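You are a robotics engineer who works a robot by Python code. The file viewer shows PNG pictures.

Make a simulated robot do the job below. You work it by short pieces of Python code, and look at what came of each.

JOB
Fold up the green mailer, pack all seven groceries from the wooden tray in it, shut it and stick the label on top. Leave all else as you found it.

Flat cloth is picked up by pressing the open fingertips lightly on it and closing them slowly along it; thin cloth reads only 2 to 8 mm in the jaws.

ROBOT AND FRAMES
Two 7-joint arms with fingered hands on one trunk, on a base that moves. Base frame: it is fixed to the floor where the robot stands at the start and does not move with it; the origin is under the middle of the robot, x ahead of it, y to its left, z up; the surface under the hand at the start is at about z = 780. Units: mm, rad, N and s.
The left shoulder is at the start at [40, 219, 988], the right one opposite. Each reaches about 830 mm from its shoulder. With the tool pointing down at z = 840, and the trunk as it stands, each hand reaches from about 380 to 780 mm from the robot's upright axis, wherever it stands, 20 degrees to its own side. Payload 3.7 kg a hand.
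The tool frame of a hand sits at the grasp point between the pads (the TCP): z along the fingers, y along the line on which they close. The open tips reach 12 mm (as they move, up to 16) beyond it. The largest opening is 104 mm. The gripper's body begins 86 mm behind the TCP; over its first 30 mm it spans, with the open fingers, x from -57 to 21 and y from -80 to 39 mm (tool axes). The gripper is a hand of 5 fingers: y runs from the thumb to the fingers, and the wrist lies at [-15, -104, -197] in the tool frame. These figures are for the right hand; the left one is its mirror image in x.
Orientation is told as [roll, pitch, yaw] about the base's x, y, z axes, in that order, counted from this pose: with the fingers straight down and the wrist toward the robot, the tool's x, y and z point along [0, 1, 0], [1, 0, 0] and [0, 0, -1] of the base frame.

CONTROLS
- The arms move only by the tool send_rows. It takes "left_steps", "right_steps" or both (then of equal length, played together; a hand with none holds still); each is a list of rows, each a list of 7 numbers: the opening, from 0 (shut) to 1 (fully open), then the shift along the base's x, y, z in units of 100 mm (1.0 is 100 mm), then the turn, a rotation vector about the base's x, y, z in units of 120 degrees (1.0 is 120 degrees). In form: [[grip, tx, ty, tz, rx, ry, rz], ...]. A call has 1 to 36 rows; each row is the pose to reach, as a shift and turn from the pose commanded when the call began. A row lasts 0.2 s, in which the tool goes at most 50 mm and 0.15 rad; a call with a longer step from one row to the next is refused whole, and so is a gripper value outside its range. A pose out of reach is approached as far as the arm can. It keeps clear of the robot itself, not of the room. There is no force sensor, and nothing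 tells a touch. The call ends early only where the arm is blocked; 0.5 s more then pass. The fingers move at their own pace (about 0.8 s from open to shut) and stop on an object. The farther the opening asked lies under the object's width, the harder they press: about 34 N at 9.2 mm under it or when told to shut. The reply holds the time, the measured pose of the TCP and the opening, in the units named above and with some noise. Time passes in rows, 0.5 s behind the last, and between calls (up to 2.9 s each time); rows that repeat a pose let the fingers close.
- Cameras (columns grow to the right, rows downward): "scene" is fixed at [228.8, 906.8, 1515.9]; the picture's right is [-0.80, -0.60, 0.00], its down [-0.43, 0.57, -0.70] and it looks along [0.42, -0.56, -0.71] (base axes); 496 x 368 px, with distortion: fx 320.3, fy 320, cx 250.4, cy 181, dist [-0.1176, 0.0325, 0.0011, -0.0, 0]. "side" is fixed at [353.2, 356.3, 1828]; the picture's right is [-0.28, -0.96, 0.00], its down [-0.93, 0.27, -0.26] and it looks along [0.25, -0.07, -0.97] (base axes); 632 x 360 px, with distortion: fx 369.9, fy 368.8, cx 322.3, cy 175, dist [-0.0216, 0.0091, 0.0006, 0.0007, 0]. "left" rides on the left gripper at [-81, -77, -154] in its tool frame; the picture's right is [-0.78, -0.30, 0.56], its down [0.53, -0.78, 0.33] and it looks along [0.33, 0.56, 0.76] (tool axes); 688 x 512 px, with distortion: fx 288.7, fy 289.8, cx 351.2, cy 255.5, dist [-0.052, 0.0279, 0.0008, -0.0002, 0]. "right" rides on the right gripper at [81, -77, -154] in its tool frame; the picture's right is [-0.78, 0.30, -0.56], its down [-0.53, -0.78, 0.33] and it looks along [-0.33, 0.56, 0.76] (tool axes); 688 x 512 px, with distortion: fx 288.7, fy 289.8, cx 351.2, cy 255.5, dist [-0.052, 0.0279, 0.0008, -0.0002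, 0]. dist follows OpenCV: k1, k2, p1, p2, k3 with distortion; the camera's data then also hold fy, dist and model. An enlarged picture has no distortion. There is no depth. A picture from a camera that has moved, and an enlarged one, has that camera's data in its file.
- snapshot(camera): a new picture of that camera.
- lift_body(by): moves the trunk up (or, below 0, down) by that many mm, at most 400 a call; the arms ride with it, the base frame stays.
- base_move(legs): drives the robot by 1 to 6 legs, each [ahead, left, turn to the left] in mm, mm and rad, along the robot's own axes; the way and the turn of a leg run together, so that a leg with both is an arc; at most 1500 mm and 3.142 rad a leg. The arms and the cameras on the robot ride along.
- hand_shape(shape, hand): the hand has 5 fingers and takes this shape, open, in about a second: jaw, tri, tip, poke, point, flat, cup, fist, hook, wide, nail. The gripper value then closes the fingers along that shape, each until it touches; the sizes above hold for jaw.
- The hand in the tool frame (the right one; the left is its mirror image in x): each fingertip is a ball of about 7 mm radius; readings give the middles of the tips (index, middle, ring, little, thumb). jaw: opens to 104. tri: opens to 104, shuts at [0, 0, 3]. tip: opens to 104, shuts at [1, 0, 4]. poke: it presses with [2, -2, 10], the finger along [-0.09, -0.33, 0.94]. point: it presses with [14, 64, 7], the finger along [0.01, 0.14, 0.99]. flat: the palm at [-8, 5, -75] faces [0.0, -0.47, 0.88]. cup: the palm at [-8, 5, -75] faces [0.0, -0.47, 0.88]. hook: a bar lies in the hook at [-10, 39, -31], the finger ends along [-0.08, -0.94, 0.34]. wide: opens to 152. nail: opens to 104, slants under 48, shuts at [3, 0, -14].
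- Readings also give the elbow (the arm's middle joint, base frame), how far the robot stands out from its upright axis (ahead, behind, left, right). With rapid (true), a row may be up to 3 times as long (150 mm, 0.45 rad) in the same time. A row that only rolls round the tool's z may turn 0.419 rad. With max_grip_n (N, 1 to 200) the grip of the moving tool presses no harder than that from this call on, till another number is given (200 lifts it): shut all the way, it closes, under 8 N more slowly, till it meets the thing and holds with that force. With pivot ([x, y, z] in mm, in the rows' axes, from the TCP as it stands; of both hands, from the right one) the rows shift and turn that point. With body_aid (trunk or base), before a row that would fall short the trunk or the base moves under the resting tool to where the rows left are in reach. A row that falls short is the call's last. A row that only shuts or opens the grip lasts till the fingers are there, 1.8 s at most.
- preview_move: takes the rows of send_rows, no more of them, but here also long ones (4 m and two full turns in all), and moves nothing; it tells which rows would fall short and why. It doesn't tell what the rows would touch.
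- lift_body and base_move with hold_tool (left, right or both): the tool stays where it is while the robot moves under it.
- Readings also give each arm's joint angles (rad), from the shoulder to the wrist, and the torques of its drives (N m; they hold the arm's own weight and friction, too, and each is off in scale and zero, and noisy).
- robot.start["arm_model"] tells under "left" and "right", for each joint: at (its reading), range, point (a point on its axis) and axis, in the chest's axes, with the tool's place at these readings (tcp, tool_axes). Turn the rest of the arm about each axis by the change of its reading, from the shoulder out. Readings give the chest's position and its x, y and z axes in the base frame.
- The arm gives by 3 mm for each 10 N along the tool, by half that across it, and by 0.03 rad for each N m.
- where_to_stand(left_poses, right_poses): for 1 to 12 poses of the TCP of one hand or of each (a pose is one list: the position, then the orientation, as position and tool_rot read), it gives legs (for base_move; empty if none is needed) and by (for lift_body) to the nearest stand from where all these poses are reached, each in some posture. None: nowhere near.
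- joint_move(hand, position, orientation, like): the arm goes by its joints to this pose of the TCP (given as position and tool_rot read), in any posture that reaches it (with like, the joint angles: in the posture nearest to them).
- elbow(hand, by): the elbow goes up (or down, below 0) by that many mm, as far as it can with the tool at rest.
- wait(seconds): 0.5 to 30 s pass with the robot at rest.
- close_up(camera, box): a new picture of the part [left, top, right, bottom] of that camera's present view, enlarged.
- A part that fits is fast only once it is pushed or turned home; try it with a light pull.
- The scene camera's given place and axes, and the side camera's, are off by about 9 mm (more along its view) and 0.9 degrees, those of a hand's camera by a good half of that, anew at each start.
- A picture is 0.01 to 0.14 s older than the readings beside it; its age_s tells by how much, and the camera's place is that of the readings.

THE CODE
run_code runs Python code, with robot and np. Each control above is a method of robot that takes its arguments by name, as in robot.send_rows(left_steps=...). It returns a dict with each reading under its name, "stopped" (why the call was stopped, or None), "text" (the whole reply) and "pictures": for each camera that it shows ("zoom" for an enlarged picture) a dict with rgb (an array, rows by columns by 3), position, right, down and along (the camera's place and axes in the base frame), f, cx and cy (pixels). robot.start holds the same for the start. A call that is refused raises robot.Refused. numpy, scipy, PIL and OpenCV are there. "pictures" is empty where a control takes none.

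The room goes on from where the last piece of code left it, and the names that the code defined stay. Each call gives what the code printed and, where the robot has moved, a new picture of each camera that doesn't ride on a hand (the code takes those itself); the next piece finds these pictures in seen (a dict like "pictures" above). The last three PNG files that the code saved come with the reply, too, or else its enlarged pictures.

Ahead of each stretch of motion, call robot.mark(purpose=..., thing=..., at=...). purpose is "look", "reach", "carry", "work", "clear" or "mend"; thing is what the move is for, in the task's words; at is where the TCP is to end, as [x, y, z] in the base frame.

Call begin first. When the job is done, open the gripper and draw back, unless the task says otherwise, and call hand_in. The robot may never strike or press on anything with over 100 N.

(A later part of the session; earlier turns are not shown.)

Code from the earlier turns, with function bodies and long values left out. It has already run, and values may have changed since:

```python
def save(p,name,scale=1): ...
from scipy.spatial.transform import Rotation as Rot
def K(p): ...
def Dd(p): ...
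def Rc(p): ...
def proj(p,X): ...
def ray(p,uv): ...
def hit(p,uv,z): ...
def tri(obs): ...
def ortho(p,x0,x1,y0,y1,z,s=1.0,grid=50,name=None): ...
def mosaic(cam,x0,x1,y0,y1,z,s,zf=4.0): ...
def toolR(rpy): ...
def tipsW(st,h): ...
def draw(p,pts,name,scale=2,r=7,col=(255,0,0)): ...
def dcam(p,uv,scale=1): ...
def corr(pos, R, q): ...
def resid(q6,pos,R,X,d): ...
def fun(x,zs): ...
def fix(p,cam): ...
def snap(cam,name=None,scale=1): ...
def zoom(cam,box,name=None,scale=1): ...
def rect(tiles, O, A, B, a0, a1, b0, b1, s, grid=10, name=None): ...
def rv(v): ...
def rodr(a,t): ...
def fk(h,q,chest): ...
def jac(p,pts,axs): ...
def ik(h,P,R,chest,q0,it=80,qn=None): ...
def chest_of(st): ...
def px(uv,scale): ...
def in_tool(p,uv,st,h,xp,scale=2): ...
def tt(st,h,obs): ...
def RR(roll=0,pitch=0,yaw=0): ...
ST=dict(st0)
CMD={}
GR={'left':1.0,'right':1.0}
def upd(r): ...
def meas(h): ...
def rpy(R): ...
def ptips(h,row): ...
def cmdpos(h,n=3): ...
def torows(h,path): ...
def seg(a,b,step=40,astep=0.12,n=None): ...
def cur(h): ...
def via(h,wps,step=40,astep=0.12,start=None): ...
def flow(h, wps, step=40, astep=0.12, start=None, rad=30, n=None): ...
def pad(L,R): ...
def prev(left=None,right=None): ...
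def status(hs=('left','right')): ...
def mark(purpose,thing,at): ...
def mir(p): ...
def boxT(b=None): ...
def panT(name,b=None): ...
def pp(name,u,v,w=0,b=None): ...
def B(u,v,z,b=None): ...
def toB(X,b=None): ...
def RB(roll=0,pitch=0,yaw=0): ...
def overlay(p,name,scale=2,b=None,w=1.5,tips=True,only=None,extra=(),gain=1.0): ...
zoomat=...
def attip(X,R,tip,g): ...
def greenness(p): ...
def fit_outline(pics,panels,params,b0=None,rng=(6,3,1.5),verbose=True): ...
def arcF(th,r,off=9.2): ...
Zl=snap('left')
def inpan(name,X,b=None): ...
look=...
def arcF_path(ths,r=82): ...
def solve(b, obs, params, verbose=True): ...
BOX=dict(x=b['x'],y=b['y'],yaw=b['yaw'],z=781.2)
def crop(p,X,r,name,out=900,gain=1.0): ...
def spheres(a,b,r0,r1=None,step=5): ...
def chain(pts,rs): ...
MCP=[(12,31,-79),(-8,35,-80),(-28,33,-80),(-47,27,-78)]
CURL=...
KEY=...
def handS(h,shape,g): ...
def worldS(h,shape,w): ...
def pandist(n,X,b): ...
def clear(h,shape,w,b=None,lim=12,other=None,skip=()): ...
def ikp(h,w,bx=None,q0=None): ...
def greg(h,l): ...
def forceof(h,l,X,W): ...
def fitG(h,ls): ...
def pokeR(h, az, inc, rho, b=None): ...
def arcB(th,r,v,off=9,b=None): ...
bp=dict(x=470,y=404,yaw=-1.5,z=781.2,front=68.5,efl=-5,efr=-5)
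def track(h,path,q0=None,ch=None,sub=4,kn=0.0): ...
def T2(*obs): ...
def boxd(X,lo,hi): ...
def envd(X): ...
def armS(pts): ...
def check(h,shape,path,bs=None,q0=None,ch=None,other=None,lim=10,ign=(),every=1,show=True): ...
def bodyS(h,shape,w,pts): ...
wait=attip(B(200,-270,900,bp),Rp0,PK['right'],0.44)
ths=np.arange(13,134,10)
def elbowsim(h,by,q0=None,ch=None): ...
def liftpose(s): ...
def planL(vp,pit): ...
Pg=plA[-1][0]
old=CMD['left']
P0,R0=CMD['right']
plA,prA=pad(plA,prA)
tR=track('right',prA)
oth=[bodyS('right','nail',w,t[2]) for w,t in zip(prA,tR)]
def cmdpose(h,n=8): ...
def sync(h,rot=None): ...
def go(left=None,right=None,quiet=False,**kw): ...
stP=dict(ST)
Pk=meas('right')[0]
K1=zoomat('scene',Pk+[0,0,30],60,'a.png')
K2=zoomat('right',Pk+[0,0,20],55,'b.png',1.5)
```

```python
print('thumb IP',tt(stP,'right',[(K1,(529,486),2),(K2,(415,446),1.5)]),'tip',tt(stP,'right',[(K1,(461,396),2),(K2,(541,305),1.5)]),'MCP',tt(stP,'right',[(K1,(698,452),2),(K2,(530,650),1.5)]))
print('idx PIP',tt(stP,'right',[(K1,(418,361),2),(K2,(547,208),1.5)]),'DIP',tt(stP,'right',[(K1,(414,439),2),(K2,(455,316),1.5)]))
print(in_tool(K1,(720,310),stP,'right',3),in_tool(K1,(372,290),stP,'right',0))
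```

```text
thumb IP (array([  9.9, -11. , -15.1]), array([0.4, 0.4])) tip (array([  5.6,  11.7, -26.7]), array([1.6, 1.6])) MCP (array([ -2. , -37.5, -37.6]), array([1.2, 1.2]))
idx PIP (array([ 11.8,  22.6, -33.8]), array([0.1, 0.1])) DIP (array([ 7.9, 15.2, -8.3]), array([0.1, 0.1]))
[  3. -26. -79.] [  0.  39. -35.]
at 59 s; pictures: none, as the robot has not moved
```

```python
KEY['poke'][1.0].update(index=[MCP[0],(4,22,-34),(1,13,-9),(1.9,5.6,4.9)],thumb=[(0,-26,-80),(-2,-37,-38),(2,-13,-19),(6,10,-28)])
KEY['point']={1.0:dict(index=[MCP[0],(13,50,-40),(14,58,-15),(14,63,0)],thumb=KEY['poke'][1.0]['thumb'],**CURL)}
def sideR(h,az,inc,rho,b=None):
    # tool z: azimuth and inclination down; rho 0 = index side up, + toward palm up
    a=np.radians(az+(b or BOX)['yaw']); i=np.radians(inc); d=np.array([np.cos(a)*np.cos(i),np.sin(a)*np.cos(i),-np.sin(i)])
    up=np.array([np.cos(a)*np.sin(i),np.sin(a)*np.sin(i),np.cos(i)]); s=1 if h=='right' else -1
    x=s*rodr(d,np.radians(rho)*s)@up; return np.c_[x,np.cross(d,x),d]
def tipof(h,shape,f,g=1.0): return handS(h,shape,g)[f][-1,:3]
def touch(h,shape,g,R,f,X0,n,panel,b,gap=0.0):
    # slide the digit's tip from X0 against -n until the digit touches the panel
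    tp=tipof(h,shape,f,g)
    for s in np.arange(40,-10,-0.5):
        w=attip(X0+n*s,R,tp,g); v=worldS(h,shape,w)[f]
        if (pandist(panel,v[:,:3],b)-v[:,3]).min()<=gap: return w
    return w
def foldB(shape,ths,az,inc,rho,r=205,v=-198,b=None):
    out=[]
    for t in ths:
        s=np.clip((t-13)/120,0,1); f=lambda p:p[0]+(p[1]-p[0])*s; bb=dict(b,back=t)
        out.append(touch('right',shape,1.0,sideR('right',f(az),f(inc),f(rho),b),'index',pp('flr',96.7+r,v,0,bb),-panT('flr',bb)[1][:,2],'flr',bb))
    return out
for shape in('point','nail'):
  for az in((85,95),(95,105)):
    for inc in((35,35),):
      for rho in((0,0),(15,15)):
        fold=foldB(shape,ths,az,inc,rho,b=bp); q0=ikp('right',fold[0],0,[1.2,.6,-1.5,.9,.9,-.3,1.2]); print(shape,az,inc,rho,q0[1:3],round((fold[0][0]+fold[0][1]@tipof('right',shape,'index'))[2]),end=' ')
        check('right',shape,fold,[dict(bp,back=t) for t in ths],q0=q0[0],ign=(('index','flr'),),every=2,lim=15)
```

```text
point (85, 95) (35, 35) (0, 0) (np.float64(0.0), np.float64(0.0)) 802 right 13 rows; maxerr 0.0 margin [0.91 0.78 2.03 0.28 1.24 0.72 2.34] elbow z min 877 end q [-0.24  0.71  0.54  2.23  1.63 -1.29  0.51] 
    [((-5.8, 0), ('little', 'table')), ((2.5, 0), ('ring', 'table')), ((7.2, 2), ('thumb', 'flr')), ((10.2, 0), ('palm', 'table')), ((12.6, 2), ('middle', 'flr')), ((14.8, 0), ('thumb', 'table'))]
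point (85, 95) (35, 35) (15, 15) (np.float64(0.0), np.float64(0.0)) 799 right 13 rows; maxerr 0.0 margin [0.74 0.89 2.02 0.18 1.19 0.85 1.93] elbow z min 941 end q [-0.41  1.03  0.54  2.33  1.6  -1.08  0.93] 
    [((-0.2, 0), ('thumb', 'flr')), ((0.4, 0), ('little', 'table')), ((6.1, 2), ('middle', 'flr')), ((6.6, 0), ('ring', 'table')), ((12.4, 0), ('index', 'table'))]
point (95, 105) (35, 35) (0, 0) (np.float64(28.6), np.float64(0.03)) 804 right 13 rows; maxerr 633.4 margin [0.   0.35 0.   0.   0.   0.   1.63] elbow z min 1114 end q [ 2.97  1.19  2.42  2.09  2.86 -0.73 -0.82] 
    [((-3.8, 0), ('little', 'table')), ((4.4, 0), ('ring', 'table')), ((12.2, 0), ('palm', 'table')), ((12.2, 2), ('thumb', 'flr'))]
point (95, 105) (35, 35) (15, 15) (np.float64(0.0), np.float64(0.0)) 801 right 13 rows; maxerr 0.0 margin [1.04 0.77 2.12 0.33 1.19 0.59 2.18] elbow z min 909 end q [-0.12  0.86  0.45  2.18  1.67 -1.41  0.73] 
    [((2.9, 0), ('little', 'table')), ((6.4, 0), ('thumb', 'flr')), ((9.0, 0), ('ring', 'table')), ((13.2, 2), ('middle', 'flr')), ((14.8, 0), ('index', 'table'))]
nail (85, 95) (35, 35) (0, 0) (np.float64(0.0), np.float64(0.0)) 794 right 13 rows; maxerr 0.0 margin [0.96 0.76 2.05 0.27 1.25 0.71 2.3 ] elbow z min 879 end q [-0.19  0.73  0.52  2.24  1.62 -1.3   0.57] 
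    [((-1.4, 0), ('little', 'table')), ((-0.9, 0), ('thumb', 'ebr')), ((6.6, 2), ('middle', 'flr')), ((6.9, 0), ('ring', 'table')), ((7.0, 0), ('index', 'table')), ((7.0, 0), ('thumb', 'table')), ((14.6, 0), ('palm', 'table'))]
nail (85, 95) (35, 35) (15, 15) (np.float64(0.0), np.float64(0.0)) 789 right 13 rows; maxerr 0.0 margin [0.83 0.85 2.06 0.19 1.21 0.81 1.9 ] elbow z min 949 end q [-0.33  1.06  0.5   2.33  1.6  -1.09  0.99] 
    [((1.0, 2), ('middle', 'flr')), ((2.4, 0), ('little', 'table')), ((2.6, 0), ('index', 'table')), ((5.6, 0), ('thumb', 'flr')), ((8.6, 0), ('ring', 'table')), ((9.2, 0), ('thumb', 'ebr'))]
nail (95, 105) (35, 35) (0, 0) (np.float64(30.6), np.float64(0.03)) 798 right 13 rows; maxerr 1164.9 margin [0.   0.58 2.21 0.   0.58 0.24 0.  ] elbow z min 1350 end q [ 2.97  0.5   0.35  0.03  2.28 -1.71 -3.  ] 
    [((-1.6, 0), ('thumb', 'ebr')), ((2.5, 0), ('little', 'table')), ((10.8, 0), ('ring', 'table')), ((10.9, 0), ('index', 'table')), ((10.9, 0), ('thumb', 'table')), ((11.6, 4), ('middle', 'flr'))]
nail (95, 105) (35, 35) (15, 15) (np.float64(43.7), np.float64(0.12)) 793 right 13 rows; maxerr 1285.0 margin [0.   0.   0.3  0.   0.59 0.   0.  ] elbow z min 844 end q [-0.85 -0.4  -1.67  0.03 -1.67  0.19 -2.7 ] 
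    [((5.8, 0), ('little', 'table')), ((6.0, 0), ('index', 'table')), ((6.9, 0), ('middle', 'flr')), ((10.6, 0), ('thumb', 'ebr')), ((12.0, 0), ('ring', 'table')), ((14.4, 12), ('elbow', 'chest'))]
at 59 s; pictures: none, as the robot has not moved
```

```python
NI={h:tipof(h,'nail','index') for h in('left','right')}; NT={h:tipof(h,'nail','thumb') for h in('left','right')}
def tilted(b,ang,piv=(91,334),dr=(0.906,-0.424)):
    t,R=boxT(b); ax=R@np.array([*dr,0]); O=t+R@np.array([*piv,0]); M=rodr(ax,-np.radians(ang)); t2=O+M@(t-O); e=Rot.from_matrix(M@R).as_euler('xyz',degrees=True)
    return dict(b,x=t2[0],y=t2[1],z=t2[2],roll=e[0],pitch=e[1],yaw=e[2])
def pitched(b,ang): return tilted(b,ang,(-96.7,0),(0,1))
bp=dict(x=470,y=404,yaw=-1.5,z=781.2,front=86,efl=-5,efr=-5)
bt=tilted(bp,11); print(bt, pp('flr',302,-216,0,bt), pp('floor',-96.7,-60,0,bt)); bq=pitched(bp,9); print(pp('flr',302,-216,0,bq))
Ra_=sideR('right',85,33,12,bp)
wIn=touch('right','nail',1.0,Ra_,'index',pp('flr',302,-198,0,bq),-panT('flr',bq)[1][:,2],'flr',bq); print('tip',wIn[0]+Ra_@NI['right'])
wOut=(wIn[0]-Ra_[:,2]*45,Ra_,1.0); wWait=(wIn[0]+[-50,-70,90],Ra_,1.0)
P0,R0=CMD['right']
prA=flow('right',[(P0+[50,-70,15],R0,1.0),wWait],step=42,astep=0.13)
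tA=check('right','nail',prA); 
check('right','nail',[wWait],bt,q0=tA[-1][0],lim=25)
ins=flow('right',[wOut,wIn],start=wWait,step=25)
tB=check('right','nail',ins,bt,q0=tA[-1][0],lim=15); check('right','nail',ins[-1:],bq,q0=tB[-1][0],lim=15)
ths=np.arange(18,134,8.8); fold=foldB('nail',ths,(85,95),(33,33),(12,12),b=bp)
tC=check('right','nail',fold,[dict(bp,back=t,front=68) for t in ths],q0=tB[-1][0],lim=15); print([t[2][3].round(0) for t in tC[::4]])
```

```text
{'x': np.float64(472.8056367797716), 'y': np.float64(409.6078162372872), 'yaw': np.float64(-1.905718131222733), 'z': np.float64(846.3017395145326), 'front': 86, 'efl': -5, 'efr': -5, 'roll': np.float64(-9.987974432049569), 'pitch': np.float64(4.640472406015464)} [769.60421015 186.88827428 859.2095851 ] [375.35232612 353.72706045 864.49743608]
[761.33531478 180.29707312 843.57042121]
tip [767.27982991 198.14758078 809.00132929]
right 12 rows; maxerr 0.0 margin [1.5  1.35 0.96 0.04 0.71 0.62 1.55] elbow z min 1051 end q [ 1.25  0.96 -1.3   1.11  2.15 -0.71  0.41] 
    []
right 1 rows; maxerr 0.0 margin [1.72 1.36 1.26 1.08 0.71 1.29 2.59] elbow z min 1051 end q [ 1.25  0.96 -1.3   1.11  2.15 -0.71  0.41] 
    []
right 7 rows; maxerr 0.0 margin [1.73 1.04 1.27 0.73 0.67 1.3  2.61] elbow z min 1003 end q [ 1.14  0.64 -1.27  0.77  2.19 -0.63  0.23] 
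    [((-5.0, 6), ('wrist', 'inr')), ((-4.4, 2), ('thumb', 'ebr')), ((3.9, 6), ('fore', 'inr'))]
right 1 rows; maxerr 0.0 margin [1.82 1.04 1.3  0.73 0.67 1.38 2.77] elbow z min 1003 end q [ 1.14  0.64 -1.27  0.77  2.19 -0.63  0.23] 
    [((-0.3, 0), ('index', 'flr')), ((1.4, 0), ('thumb', 'ebr')), ((5.9, 0), ('middle', 'flr')), ((8.6, 0), ('thumb', 'flr'))]
right 14 rows; maxerr 0.0 margin [1.5  0.81 1.   0.22 0.67 1.34 2.11] elbow z min 1003 end q [ 1.37  1.75 -1.57  2.3   2.04 -0.49  0.66] 
    [((-0.4, 7), ('index', 'flr')), ((2.0, 1), ('middle', 'flr')), ((13.1, 0), ('thumb', 'flr'))]
[array([ 304.,   50., 1003.]), array([ 256.,  -24., 1068.]), array([ 158.,  -80., 1100.]), array([  43.,  -95., 1112.])]
at 59 s; pictures: none, as the robot has not moved
```

```python
PK={'right':np.array([1.9,5.6,4.9]),'left':np.array([-1.9,5.6,4.9])}
def floorup(b,al,c):
    bb=tilted(b,al,(96.7,0),(0,-1)); bb.update(back=al,front=c); return bb
def rel(name,w,b):
    t,R=panT(name,b); return ((w[0]-t)@R,R.T@w[1])
def ride(name,rl,b,g):
    t,R=panT(name,b); return (t+R@rl[0],R@rl[1],g)
def mix(b0,b1,s): return {k:b0.get(k,0)*(1-s)+s*b1.get(k,0) for k in set(b0)|set(b1)}
vp=-20; Rg=RB(0,-4,0); up=-96.7-72*np.sin(np.radians(4)); P0,R0=CMD['left']
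plA=flow('left',[(P0+[0,0,35],R0,1.0),(B(-40,vp+30,895),RB(0,-4,-45),0.95),(B(up-4,vp,895),Rg,0.8),(B(up-4,vp,852),Rg,0.8)],step=30,astep=0.13)
tL=check('left','jaw',plA)
b0=dict(BOX,front=86); wg=(B(up,vp,852),Rg,0.0); rl=rel('front',wg,b0)
bs=[mix(b0,bp,s) for s in(.25,.5,.75,1)]; als=np.arange(5,56,5); bs2=[floorup(bp,a,86-26*min(1,a/45)) for a in als]
print(pp('lid',380,0,0,bs2[-1]))
pl2=[ride('front',rl,b,0) for b in bs+bs2]
for yaw,roll in((90,0),(100,-8),(75,-12)):
    Rk=RB(0,0,0); Rk=rv([0,0,np.radians(bp['yaw'])])@rv([0,np.radians(-roll),0])@RR(0,-10,yaw)
    wk=attip(B(128,-105,790,bp),Rk,PK['right'],1); P0,R0=CMD['right']
    prA=flow('right',[(P0+[55,-50,15],R0,1.0),(wk[0]+[0,0,50],Rk,1.0),wk],step=42,astep=0.13)
    tA=check('right','poke',prA,bp,ign=('index',)); oR=bodyS('right','poke',wk,tA[-1][2])
    check('right','poke',[wk]*3,bs2[-5::2],q0=tA[-1][0],lim=30,ign=('index',))
t2=check('left','jaw',pl2,bs+bs2,q0=tL[-1][0],other=oR,ign=('front',),lim=20)
```

```text
left 16 rows; maxerr 0.0 margin [1.23 0.48 0.69 0.48 0.84 0.39 0.97] elbow z min 1076 end q [ 1.62  0.08 -1.84  1.97  0.85 -1.6   2.03] 
    []
[849.86978349 394.05275964 781.2       ]
right 15 rows; maxerr 0.0 margin [1.43 0.93 0.86 0.06 0.64 0.62 1.54] elbow z min 1028 end q [ 1.27  0.53 -1.44  0.86  2.22 -1.18 -1.46] 
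    []
right 3 rows; maxerr 0.0 margin [1.69 0.93 1.12 0.83 0.64 0.82 1.54] elbow z min 1028 end q [ 1.27  0.53 -1.44  0.86  2.22 -1.18 -1.46] 
    [((10.7, 2), ('fore', 'efr')), ((18.6, 0), ('thumb', 'back')), ((19.3, 2), ('fore', 'inr')), ((21.2, 2), ('thumb', 'ebr')), ((21.6, 0), ('thumb', 'table')), ((29.4, 2), ('cam', 'outr')), ((33.4, 2), ('fore', 'spr')), ((35.4, 2), ('fore', 'outr'))]
right 16 rows; maxerr 9.2 margin [1.44 0.53 0.89 0.01 0.6  0.31 1.22] elbow z min 1035 end q [ 1.33  0.15 -1.44  0.09  2.26 -1.66 -1.79] 
    []
right 3 rows; maxerr 51.1 margin [1.62 0.45 1.12 0.   0.6  0.28 1.13] elbow z min 1034 end q [ 1.32  0.2  -1.43  0.18  2.26 -1.64 -1.76] 
    [((-38.7, 2), ('fore', 'efr')), ((9.4, 0), ('elbow', 'efr')), ((13.2, 0), ('fore', 'front')), ((17.9, 2), ('thumb', 'back')), ((18.5, 0), ('elbow', 'front')), ((20.4, 0), ('upper', 'efr')), ((20.7, 2), ('thumb', 'ebr')), ((20.9, 2), ('thumb', 'table')), ((23.7, 2), ('fore', 'outr')), ((26.3, 2), ('fore', 'spr')), ((26.6, 2), ('fore', 'inr')), ((29.5, 0), ('upper', 'front'))]
right 13 rows; maxerr 0.0 margin [1.45 0.93 0.91 0.06 0.69 0.62 1.55] elbow z min 1027 end q [ 1.27  0.53 -1.44  0.86  2.17 -1.15 -1.11] 
    []
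right 3 rows; maxerr 0.0 margin [1.7  0.93 1.13 0.83 0.69 0.86 1.89] elbow z min 1027 end q [ 1.27  0.53 -1.44  0.86  2.17 -1.15 -1.11] 
    [((10.3, 2), ('fore', 'efr')), ((19.2, 2), ('fore', 'inr')), ((19.4, 2), ('thumb', 'back')), ((22.2, 0), ('thumb', 'ebr')), ((22.4, 2), ('thumb', 'table')), ((29.9, 2), ('cam', 'efr')), ((33.1, 2), ('fore', 'spr')), ((35.1, 2), ('fore', 'outr'))]
left 15 rows; maxerr 0.0 margin [1.19 0.46 0.71 0.36 1.32 0.32 0.87] elbow z min 1119 end q [ 1.77  0.09 -1.46  1.34  1.54 -1.67  1.22] 
    []
at 59 s; pictures: none, as the robot has not moved
```

```python
Rk=rv([0,0,np.radians(bp['yaw'])])@rv([0,np.radians(8),0])@RR(0,-17,80)
wk=attip(B(128,-112,790,bp),Rk,PK['right'],1); P0,R0=CMD['right']
prA=flow('right',[(P0+[60,-40,10],R0,1.0),(wk[0]+[0,0,35],Rk,1.0)],step=40,astep=0.12)
plA,prA=pad(plA,prA); tR=check('right','poke',prA); oth=[bodyS('right','poke',w,t[2]) for w,t in zip(prA,tR)]
check('left','jaw',plA,other=oth); check('right','poke',[wk]*3,bs2[-5::2],q0=tR[-1][0],lim=20,ign=('index',))
if prev(plA,prA):
    mark('reach','front wall and back wall of the mailer',plA[-1][0]); go(plA,prA)
    print(ST['right_fingertips']); b=look(BOX,['x','y','yaw']); overlay(Zl,'c.png',1.8,b=b)
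```

```text
right 16 rows; maxerr 0.0 margin [1.46 1.01 0.83 0.07 0.56 0.62 1.55] elbow z min 1032 end q [ 1.27  0.61 -1.4   0.92  2.3  -1.16 -1.27] 
    []
left 16 rows; maxerr 0.0 margin [1.23 0.48 0.69 0.48 0.84 0.39 0.97] elbow z min 1076 end q [ 1.62  0.08 -1.84  1.97  0.85 -1.6   2.03] 
    []
right 3 rows; maxerr 0.0 margin [1.75 0.97 1.17 0.81 0.55 0.85 1.65] elbow z min 1016 end q [ 1.22  0.57 -1.39  0.84  2.31 -1.16 -1.35] 
    [((3.0, 2), ('fore', 'inr')), ((16.2, 2), ('thumb', 'back')), ((16.4, 2), ('thumb', 'ebr')), ((19.2, 2), ('thumb', 'table')), ((30.2, 2), ('fore', 'efr')), ((34.9, 2), ('fore', 'spr'))]
every row is in reach
left meas [425.7 382.4 851.8] meas-cmd [ 0.5 -0.6 -0.2] rot err [-0.011 -0.006  0.009] w 84.9 q [ 1.66  0.07 -1.87  1.98  0.88 -1.58  2.07] elbow [376.6, 668.3, 1130.6]
right meas [596.7 282.1 827.4] meas-cmd [ 0.7  0.5 -0.5] rot err [-0.003  0.003  0.002] w 0.0 q [ 1.28  0.61 -1.4   0.93  2.3  -1.17 -1.26] elbow [316.4, 58.4, 1031.5]
[[2.0, 0.6, 2.9], [-9.4, -4.1, -46.7], [-24.9, -8.1, -54.8], [-37.0, -8.5, -62.7], [6.7, -3.0, -40.3]]
767 pts, med res 0.86 {'x': 530.0, 'y': 407.6, 'yaw': 3.1}
at 63 s; pictures: scene, side, a.png, b.png, c.png
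```

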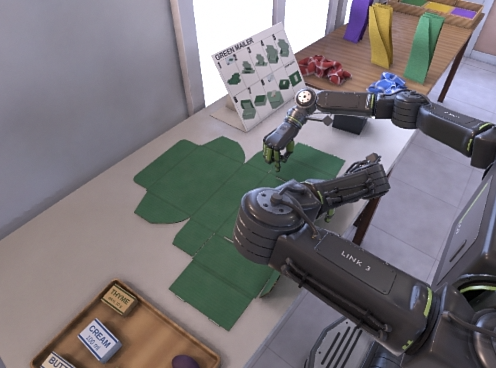

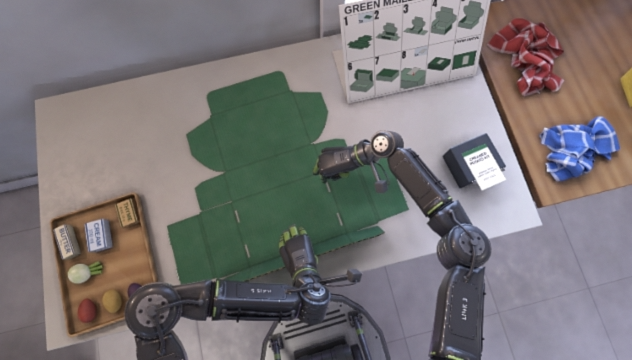

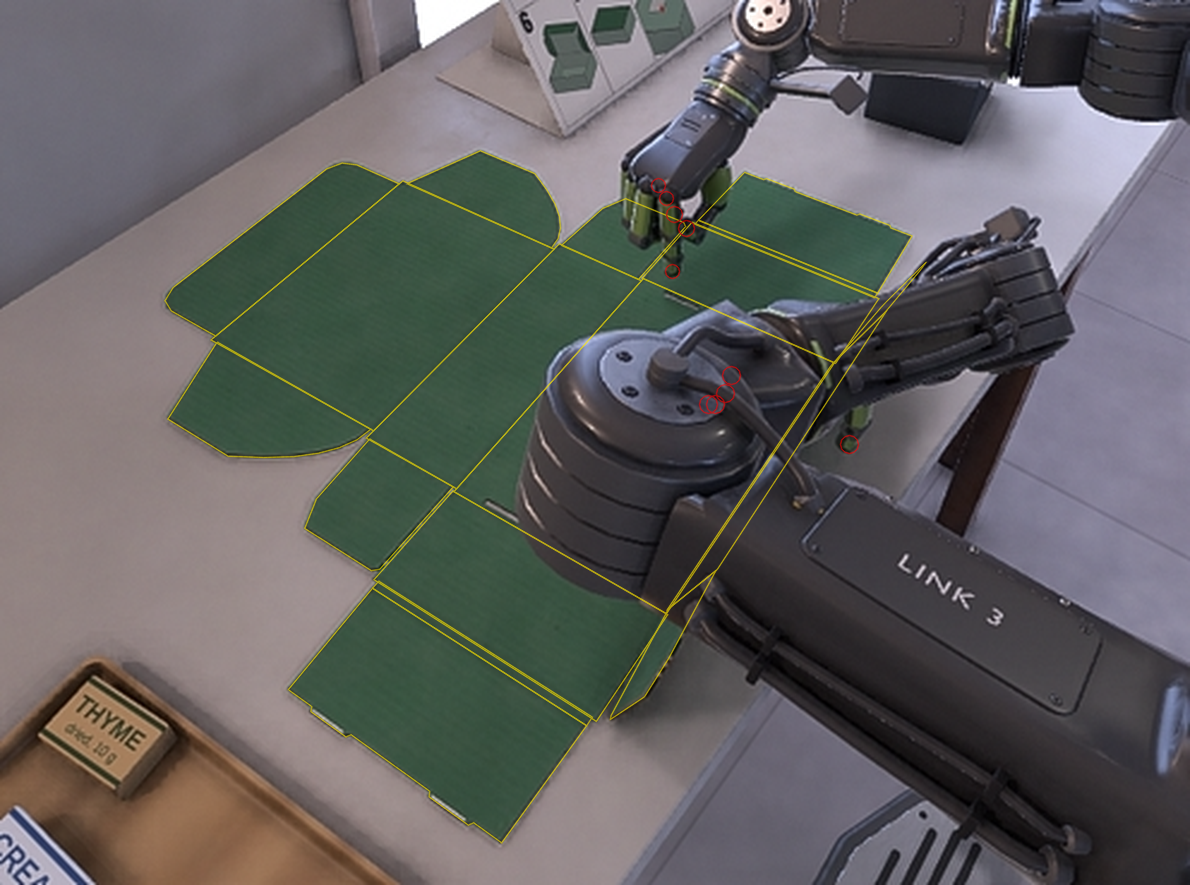

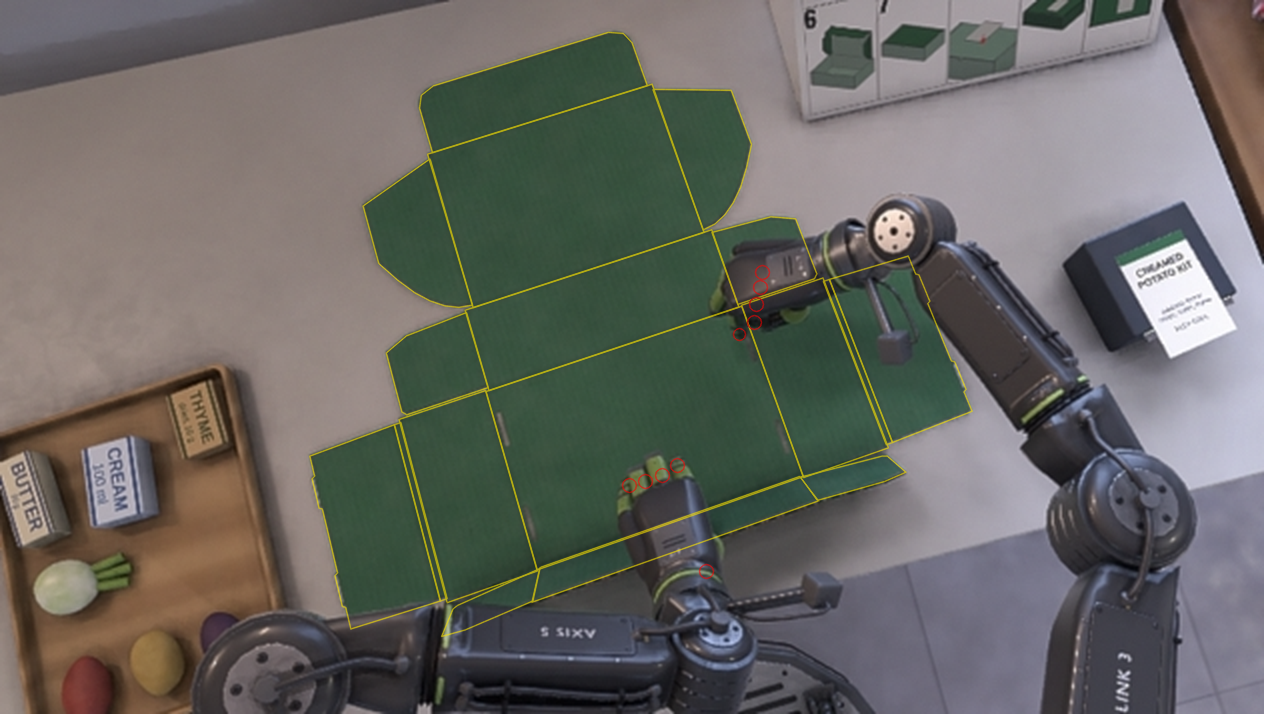

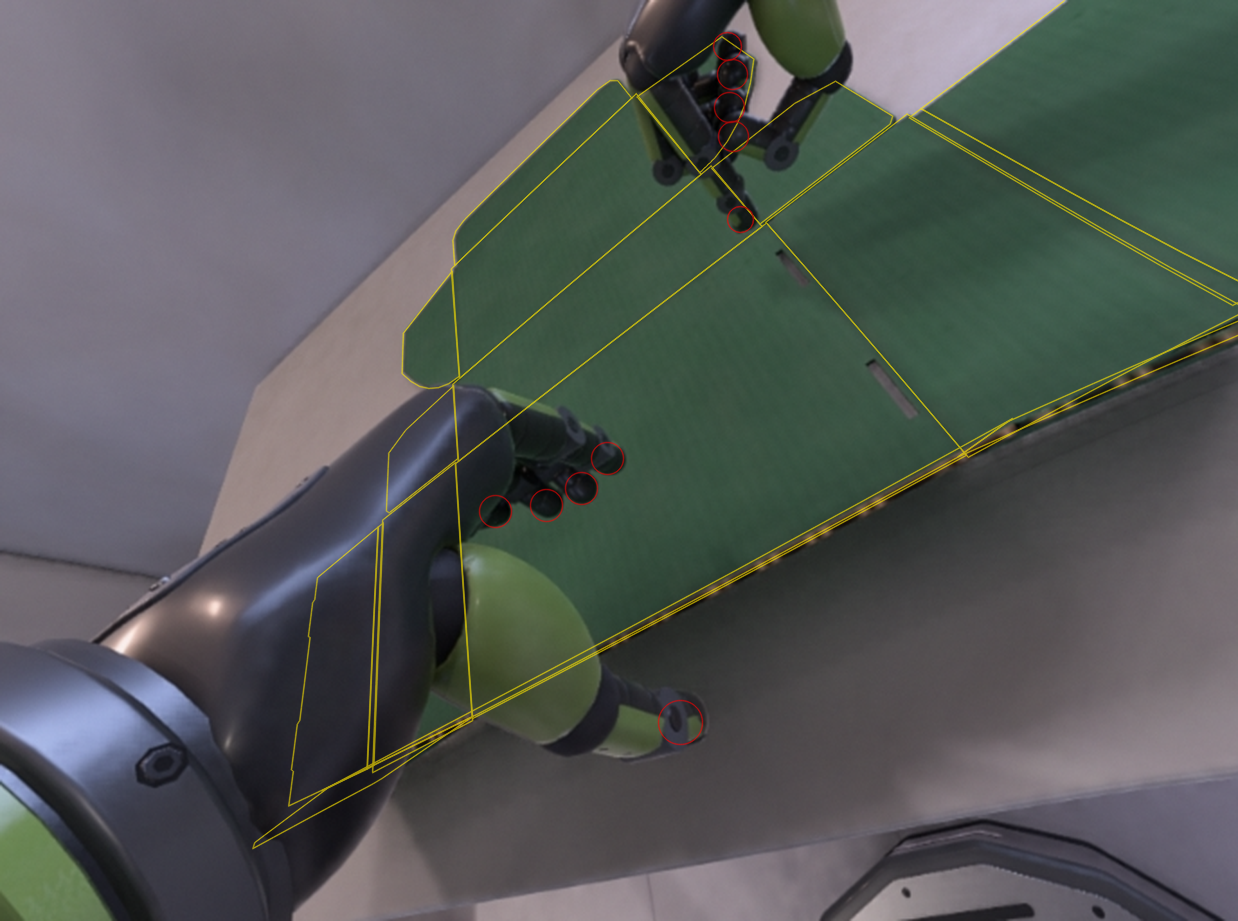

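```python
CMD['left']=(CMD['left'][0],meas('left')[1]); stP=dict(ST); Pk=meas('right')[0]
K1=zoomat('left',Pk+[0,0,30],55,'c.png',1.5); K2=zoomat('right',Pk+[0,0,20],55)
PK={'right':np.array([2,0.6,2.9]),'left':np.array([-2,0.6,2.9])}
Rk=rv([0,0,np.radians(bp['yaw'])])@rv([0,np.radians(8),0])@RR(0,-11,80)
wk=attip(B(128,-112,790,bp),Rk,PK['right'],1)
check('right','poke',[wk]*3,bs2[-4:-1],lim=20,ign=('index',))
pl=seg(cur('left'),(wg[0],wg[1],0.25),n=3)+[(wg[0],wg[1],0.0)]*2
pl+=flow('left',[ride('front',rl,bp,0)],start=pl[-1],step=16,astep=0.03)
if prev(pl):
    mark('carry','mailer: draw it nearer by its front wall',pl[-1][0]); go(pl,max_grip_n=25); print(ST['left_fingertips'])
    b=look(dict(bp),['x','y','yaw'],rng=(15,8,3,1.5))
```

```text
right 3 rows; maxerr 0.0 margin [1.69 0.94 1.11 0.82 0.63 0.85 1.75] elbow z min 1024 end q [ 1.28  0.54 -1.46  0.86  2.23 -1.15 -1.25] 
    [((17.4, 0), ('thumb', 'back')), ((18.6, 2), ('fore', 'efr')), ((19.4, 0), ('thumb', 'ebr')), ((27.8, 2), ('fore', 'inr'))]
every row is in reach
left meas [367.4 387.6 851.7] meas-cmd [-0.4  0.9 -0.3] rot err [-0.001 -0.001  0.001] w 0.0 q [ 1.65  0.04 -1.87  2.15  0.86 -1.66  2.16] elbow [375.9, 655.9, 1127.4]
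[[-5.6, -0.7, 2.7], [9.3, -1.3, 2.0], [27.4, -1.8, 0.0], [41.9, 1.8, -11.9], [-0.3, -14.3, 2.2]]
798 pts, med res 0.53 {'x': 477.6, 'y': 408.3, 'yaw': 1.8}
at 67 s; pictures: scene, side, c.png, a.png, b.png
```

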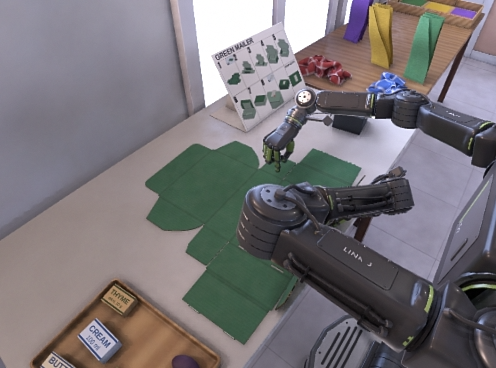

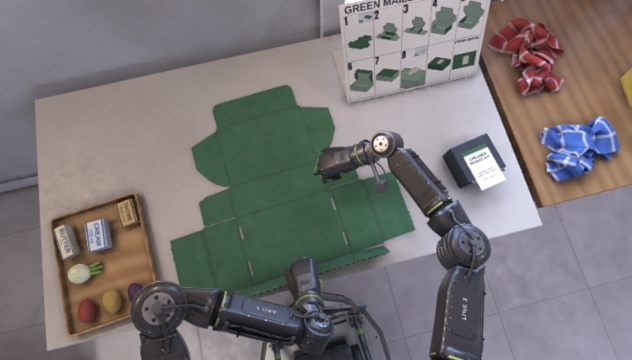

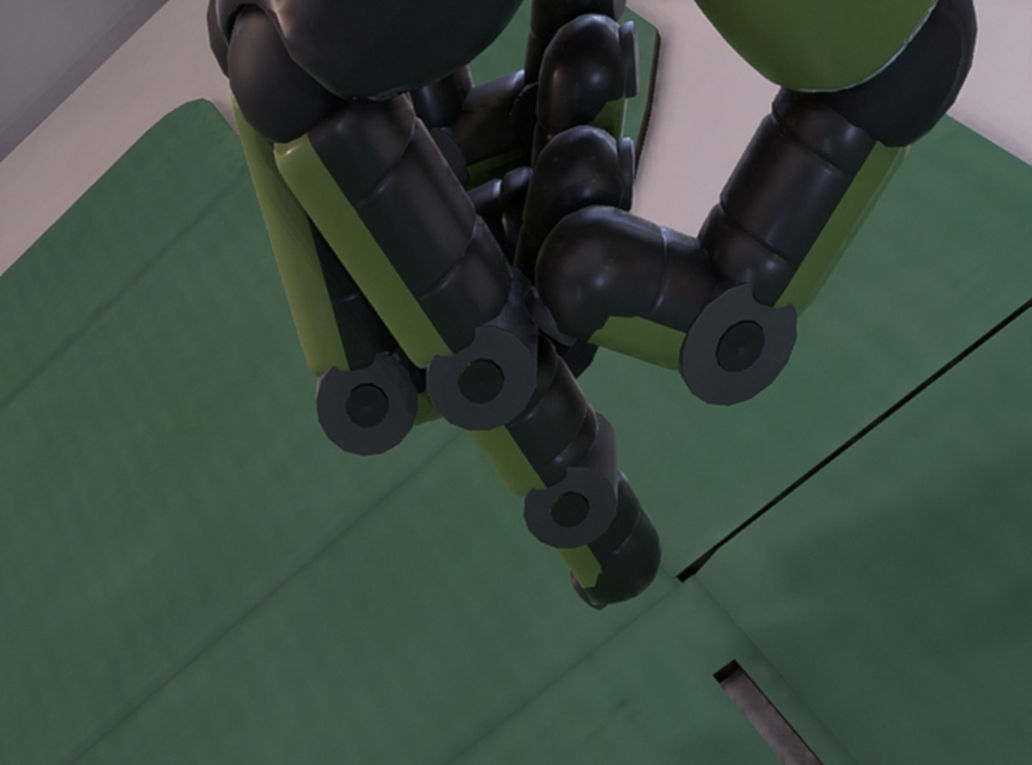

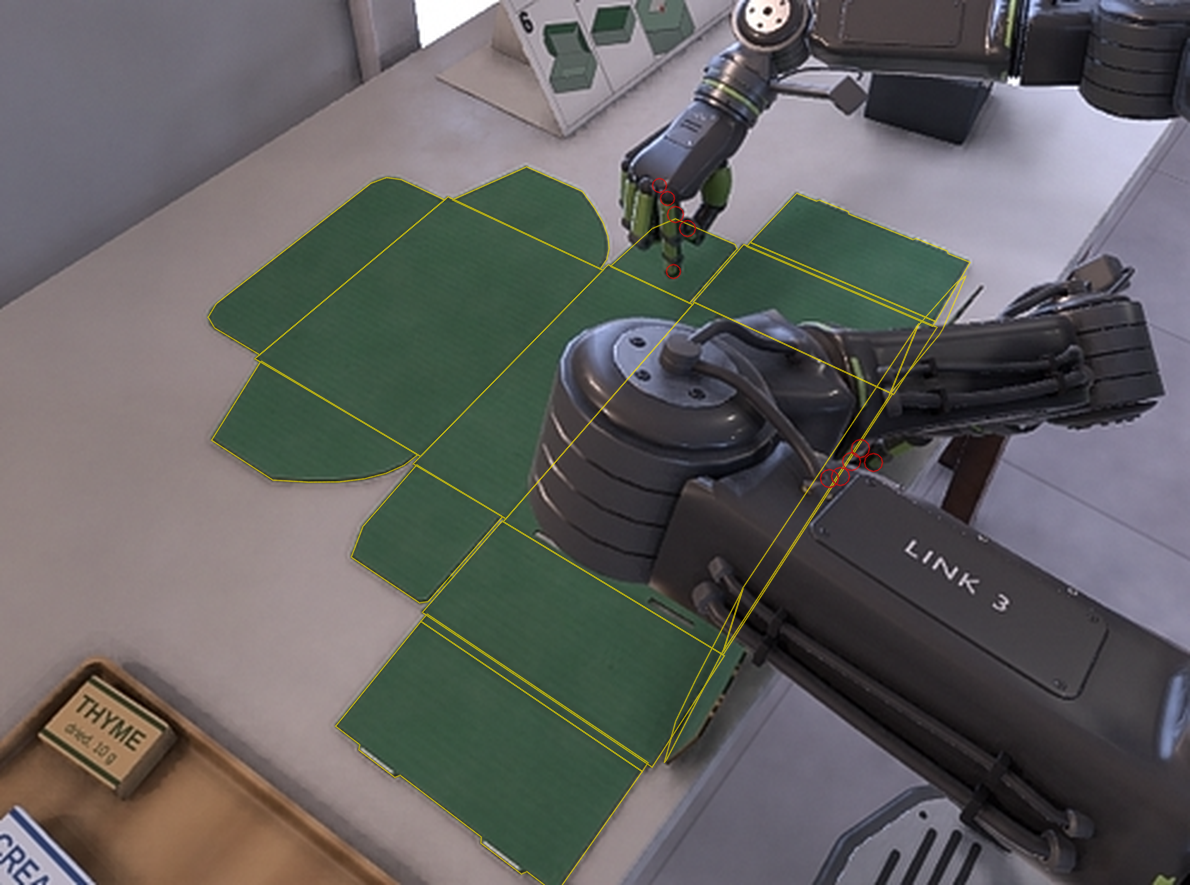

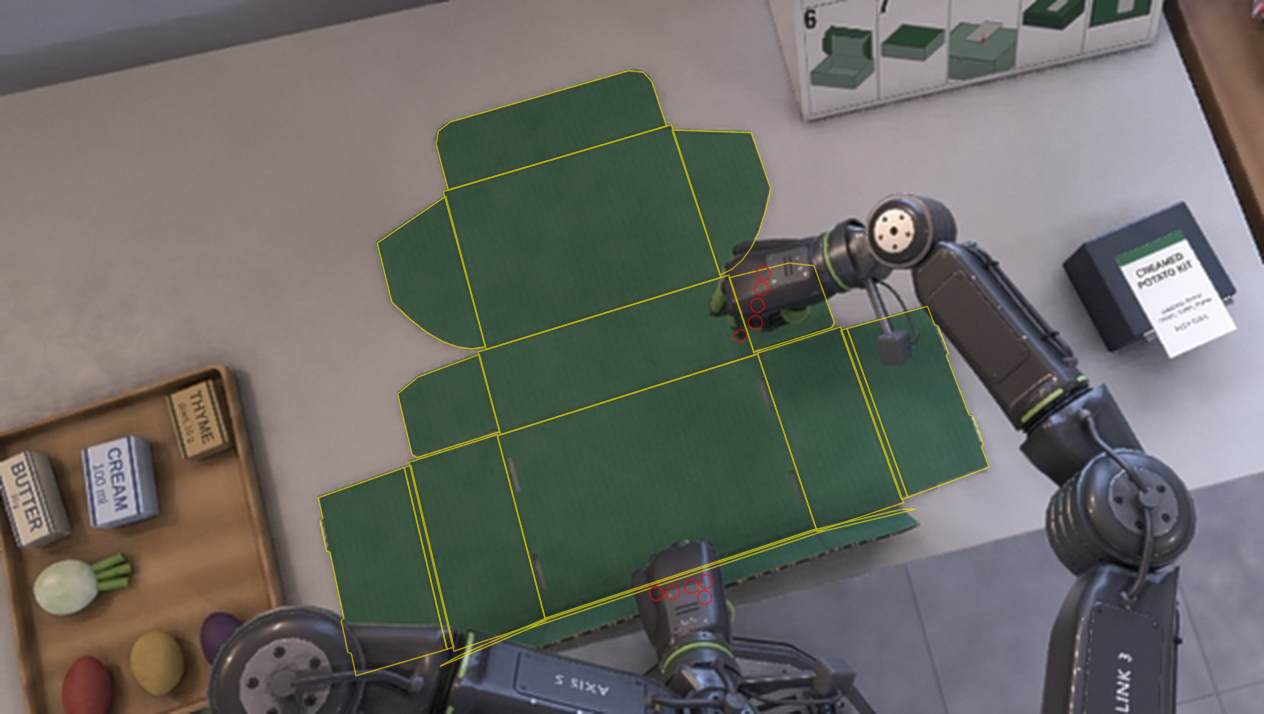

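```python
print('poke thumb IP',in_tool(K1,(740,347),stP,'right',14,1.5),'MCP',in_tool(K1,(905,80),stP,'right',2,1.5),'idx PIP',in_tool(K1,(481,379),stP,'right',14,1.5),'DIP',in_tool(K1,(570,510),stP,'right',11,1.5))
BOX=dict(x=b['x'],y=b['y'],yaw=b['yaw'],z=781.2,efl=-5,efr=-5)
tl=tipsW(ST,'left'); mid=0.5*(tl[0]*0.6+tl[1]*0.4+tl[4]); m=toB(mid); c0=np.degrees(np.arctan2(m[2]-781.2,-96.7-m[0])); r0=np.hypot(m[2]-781.2,-96.7-m[0]); print(m,c0,r0); BOX['front']=c0
PL0,RL0=CMD['left']; offL=np.array([0.3,-7.6,2.3]); mc=PL0+RL0@offL; mp=inpan('front',mc,BOX)
def liftL(al):
    c=c0+(64-c0)*min(1,al/45); bb=floorup(BOX,al,c); Rr=rodr(boxT()[1][:,1],np.radians(al*0.45))@RL0
    return (pp('front',*mp,bb)-Rr@offL,Rr,0.0),bb
Rk=rv([0,0,np.radians(BOX['yaw'])])@rv([0,np.radians(8),0])@RR(0,-11,77)
wk=attip(B(124,-112,790),Rk,PK['right'],1)
pr=via('right',[(wk[0]+[0,0,4],Rk,1.0,12),(wk[0]-[0,0,10],Rk,1.0,4)])
tR=check('right','poke',pr,ign=('index',)); oR=bodyS('right','poke',wk,tR[-1][2])
LL=[liftL(a) for a in(2,6,11,17,22,25,31,38,44,49,52)]
check('right','poke',[wk]*2,[l[1] for l in LL[-2:]],q0=tR[-1][0],lim=20,ign=('index',)); check('left','jaw',[l[0] for l in LL],[l[1] for l in LL],other=oR,ign=('front',))
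if prev(None,pr):
    mark('reach','back wall of the mailer: pin it down',wk[0]); go(None,pr); print(ST['right_fingertips'][0],toB(tipsW(ST,'right')[0]))
    pl=[l[0] for l in LL[:6]]
    if prev(pl):
        mark('work','back crease of the mailer: swing the floor up',LL[-1][0][0]); go(pl); status(['right']); print(ST['left_fingertips'])
        b=look(LL[5][1],['x','y','z','yaw','pitch','roll','back','lid','front'],rng=(12,6,3,1.5))
```

```text
poke thumb IP [ 14. -23. -28.] MCP [  2. -48. -49.] idx PIP [ 14.  12. -36.] DIP [ 11.   4. -11.]
[-118.21576428  -16.81567888  848.85522557] 72.35825729498981 70.99406777572277
right 8 rows; maxerr 0.0 margin [1.68 0.86 1.11 0.71 0.58 0.84 1.7 ] elbow z min 1023 end q [ 1.27  0.46 -1.46  0.74  2.23 -1.17 -1.3 ] 
    [((7.6, 7), ('thumb', 'back'))]
right 2 rows; maxerr 0.0 margin [1.68 0.87 1.11 0.73 0.63 0.84 1.73] elbow z min 1028 end q [ 1.28  0.47 -1.46  0.77  2.23 -1.17 -1.28] 
    [((2.7, 1), ('fore', 'efr')), ((17.6, 1), ('thumb', 'back')), ((19.6, 0), ('thumb', 'ebr')), ((21.9, 1), ('fore', 'inr')), ((31.6, 1), ('fore', 'spr')), ((32.8, 1), ('fore', 'outr'))]
left 11 rows; maxerr 0.0 margin [1.17 0.46 0.71 0.36 1.37 0.36 0.87] elbow z min 1134 end q [ 1.8   0.16 -1.52  1.45  1.49 -1.57  1.28] 
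    []
every row is in reach
right meas [608.7 300.9 791.7] meas-cmd [1.6 2.3 9.2] rot err [ 0.009 -0.009  0.   ] w 0.0 q [ 1.27  0.46 -1.43  0.74  2.22 -1.18 -1.3 ] elbow [338.3, 99.6, 1022.4]
[3.1, -2.4, 1.9] [ 123.98963628 -112.55891885  789.83649846]
every row is in reach
left meas [412.3 388.1 935.3] meas-cmd [ 1.   0.1 -0. ] rot err [ 0.002 -0.004 -0.005] w 0.0 q [ 1.77  0.18 -1.63  1.95  1.23 -1.56  1.76] elbow [373.6, 699.4, 1170.7]
right meas [608.3 299.  792.7] meas-cmd [ 1.2  0.4 10.2] rot err [ 0.007 -0.009 -0.001] w 0.0 q [ 1.27  0.47 -1.43  0.75  2.22 -1.18 -1.29] elbow [337.2, 99.3, 1026.6]
[[-4.8, -0.4, 3.4], [8.9, -1.4, 1.7], [27.2, -2.1, 0.2], [41.9, 1.8, -11.9], [-0.3, -14.3, 2.2]]
689 pts, med res 0.49 {'x': 485.7, 'y': 408.1, 'z': 823.1, 'yaw': 1.7, 'pitch': 25.2, 'roll': 0.2, 'back': 25.2, 'lid': -0.5, 'front': 70.8}
at 71 s; pictures: scene, side, a.png, b.png
```

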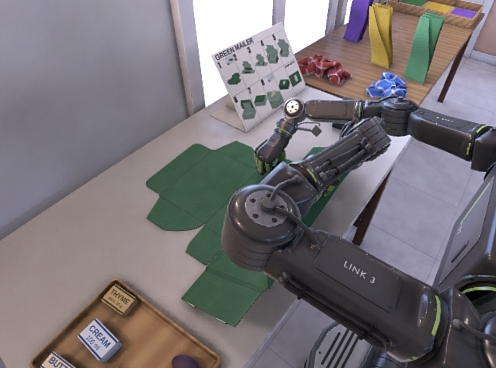

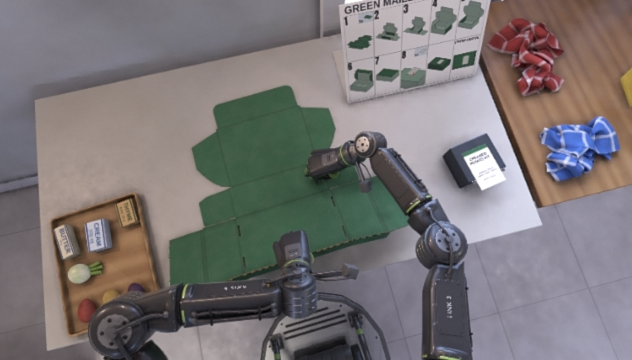

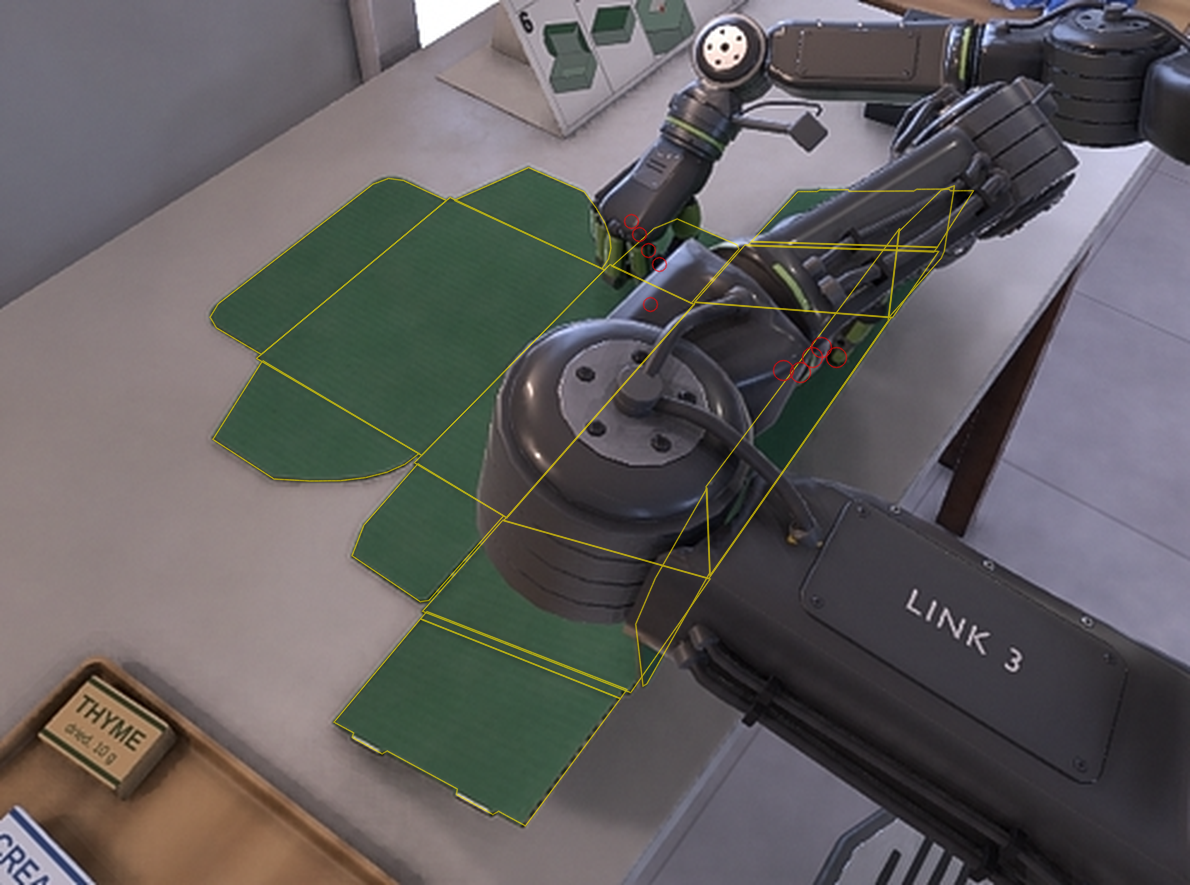

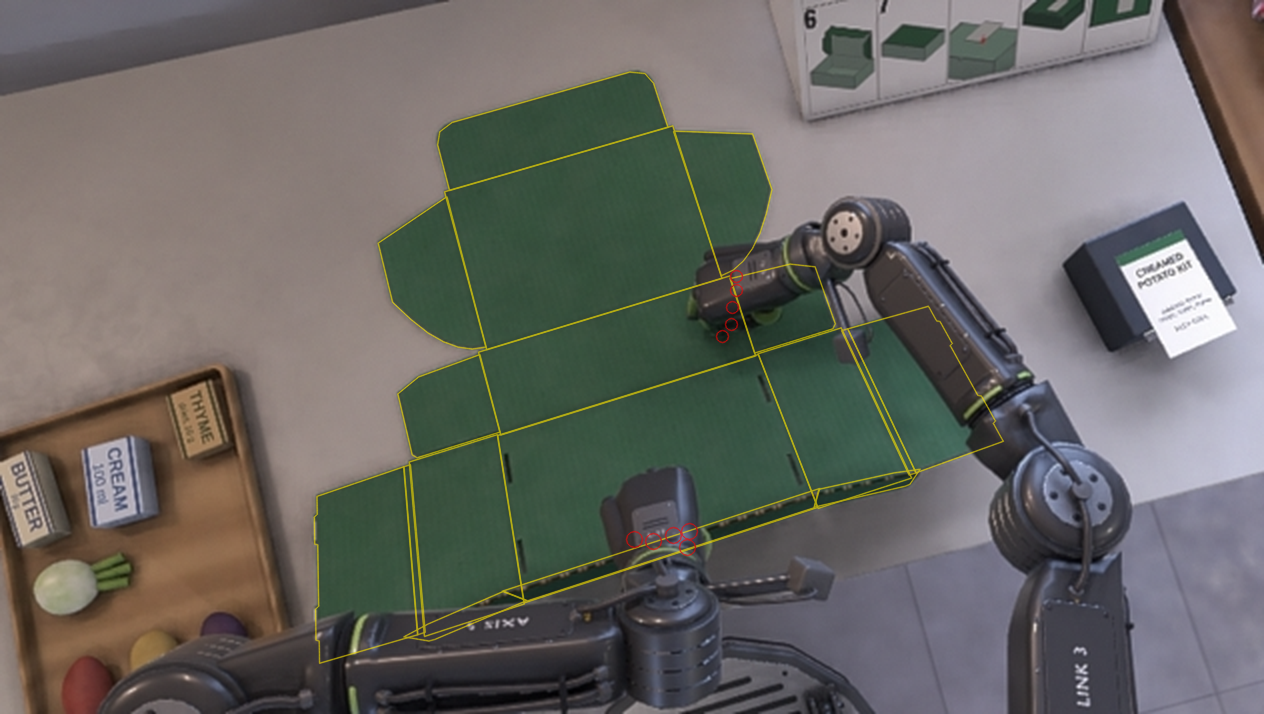

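```python
KEY['poke'][1.0].update(index=[MCP[0],(6,12,-36),(3,4,-11),(2,0.6,2.9)],thumb=[(0,-28,-82),(2,-48,-49),(5,-23,-28),(6.7,-3,-40)])
pl=[l[0] for l in LL[6:]]+[LL[-1][0]]+[liftL(a)[0] for a in(48,41,34,27,22,17,11,6,2,0)]
P0=CMD['right'][0]; n0=len(LL[6:])+1+3
pr=[cur('right')]*n0+flow('right',[(P0+[0,0,35],Rk,1.0),(P0+[0,-50,75],Rk,1.0)],n=7)
if prev(pl,pr):
    go(pl,pr); print(ST['left_fingertips'])
    b=look(dict(BOX,back=20),['x','y','z','yaw','pitch','back','lid','front'],rng=(20,10,4,1.5))
```

```text
every row is in reach
left meas [368.6 385.5 852. ] meas-cmd [ 0.8 -1.2 -0. ] rot err [-0.001  0.004 -0.005] w 0.0 q [ 1.66  0.04 -1.87  2.15  0.87 -1.66  2.15] elbow [374.9, 657.3, 1131.8]
right meas [607.4 248.6 858.1] meas-cmd [ 0.3 -0.   0.6] rot err [-0.    -0.002  0.002] w 0.0 q [ 1.38  0.59 -1.43  0.82  2.24 -1.3  -1.24] elbow [327.5, 64.5, 1058.1]
[[-5.9, -0.3, 3.1], [9.4, -1.6, 1.2], [26.8, -2.7, -0.6], [41.9, 1.8, -11.9], [-0.3, -14.3, 2.2]]
476 pts, med res 0.69 {'x': 474.4, 'y': 407.9, 'z': 780.6, 'yaw': 2.4, 'pitch': 0.7, 'back': 12.3, 'lid': 8.7, 'front': 75.5}
at 75 s; pictures: scene, side, a.png, b.png
```

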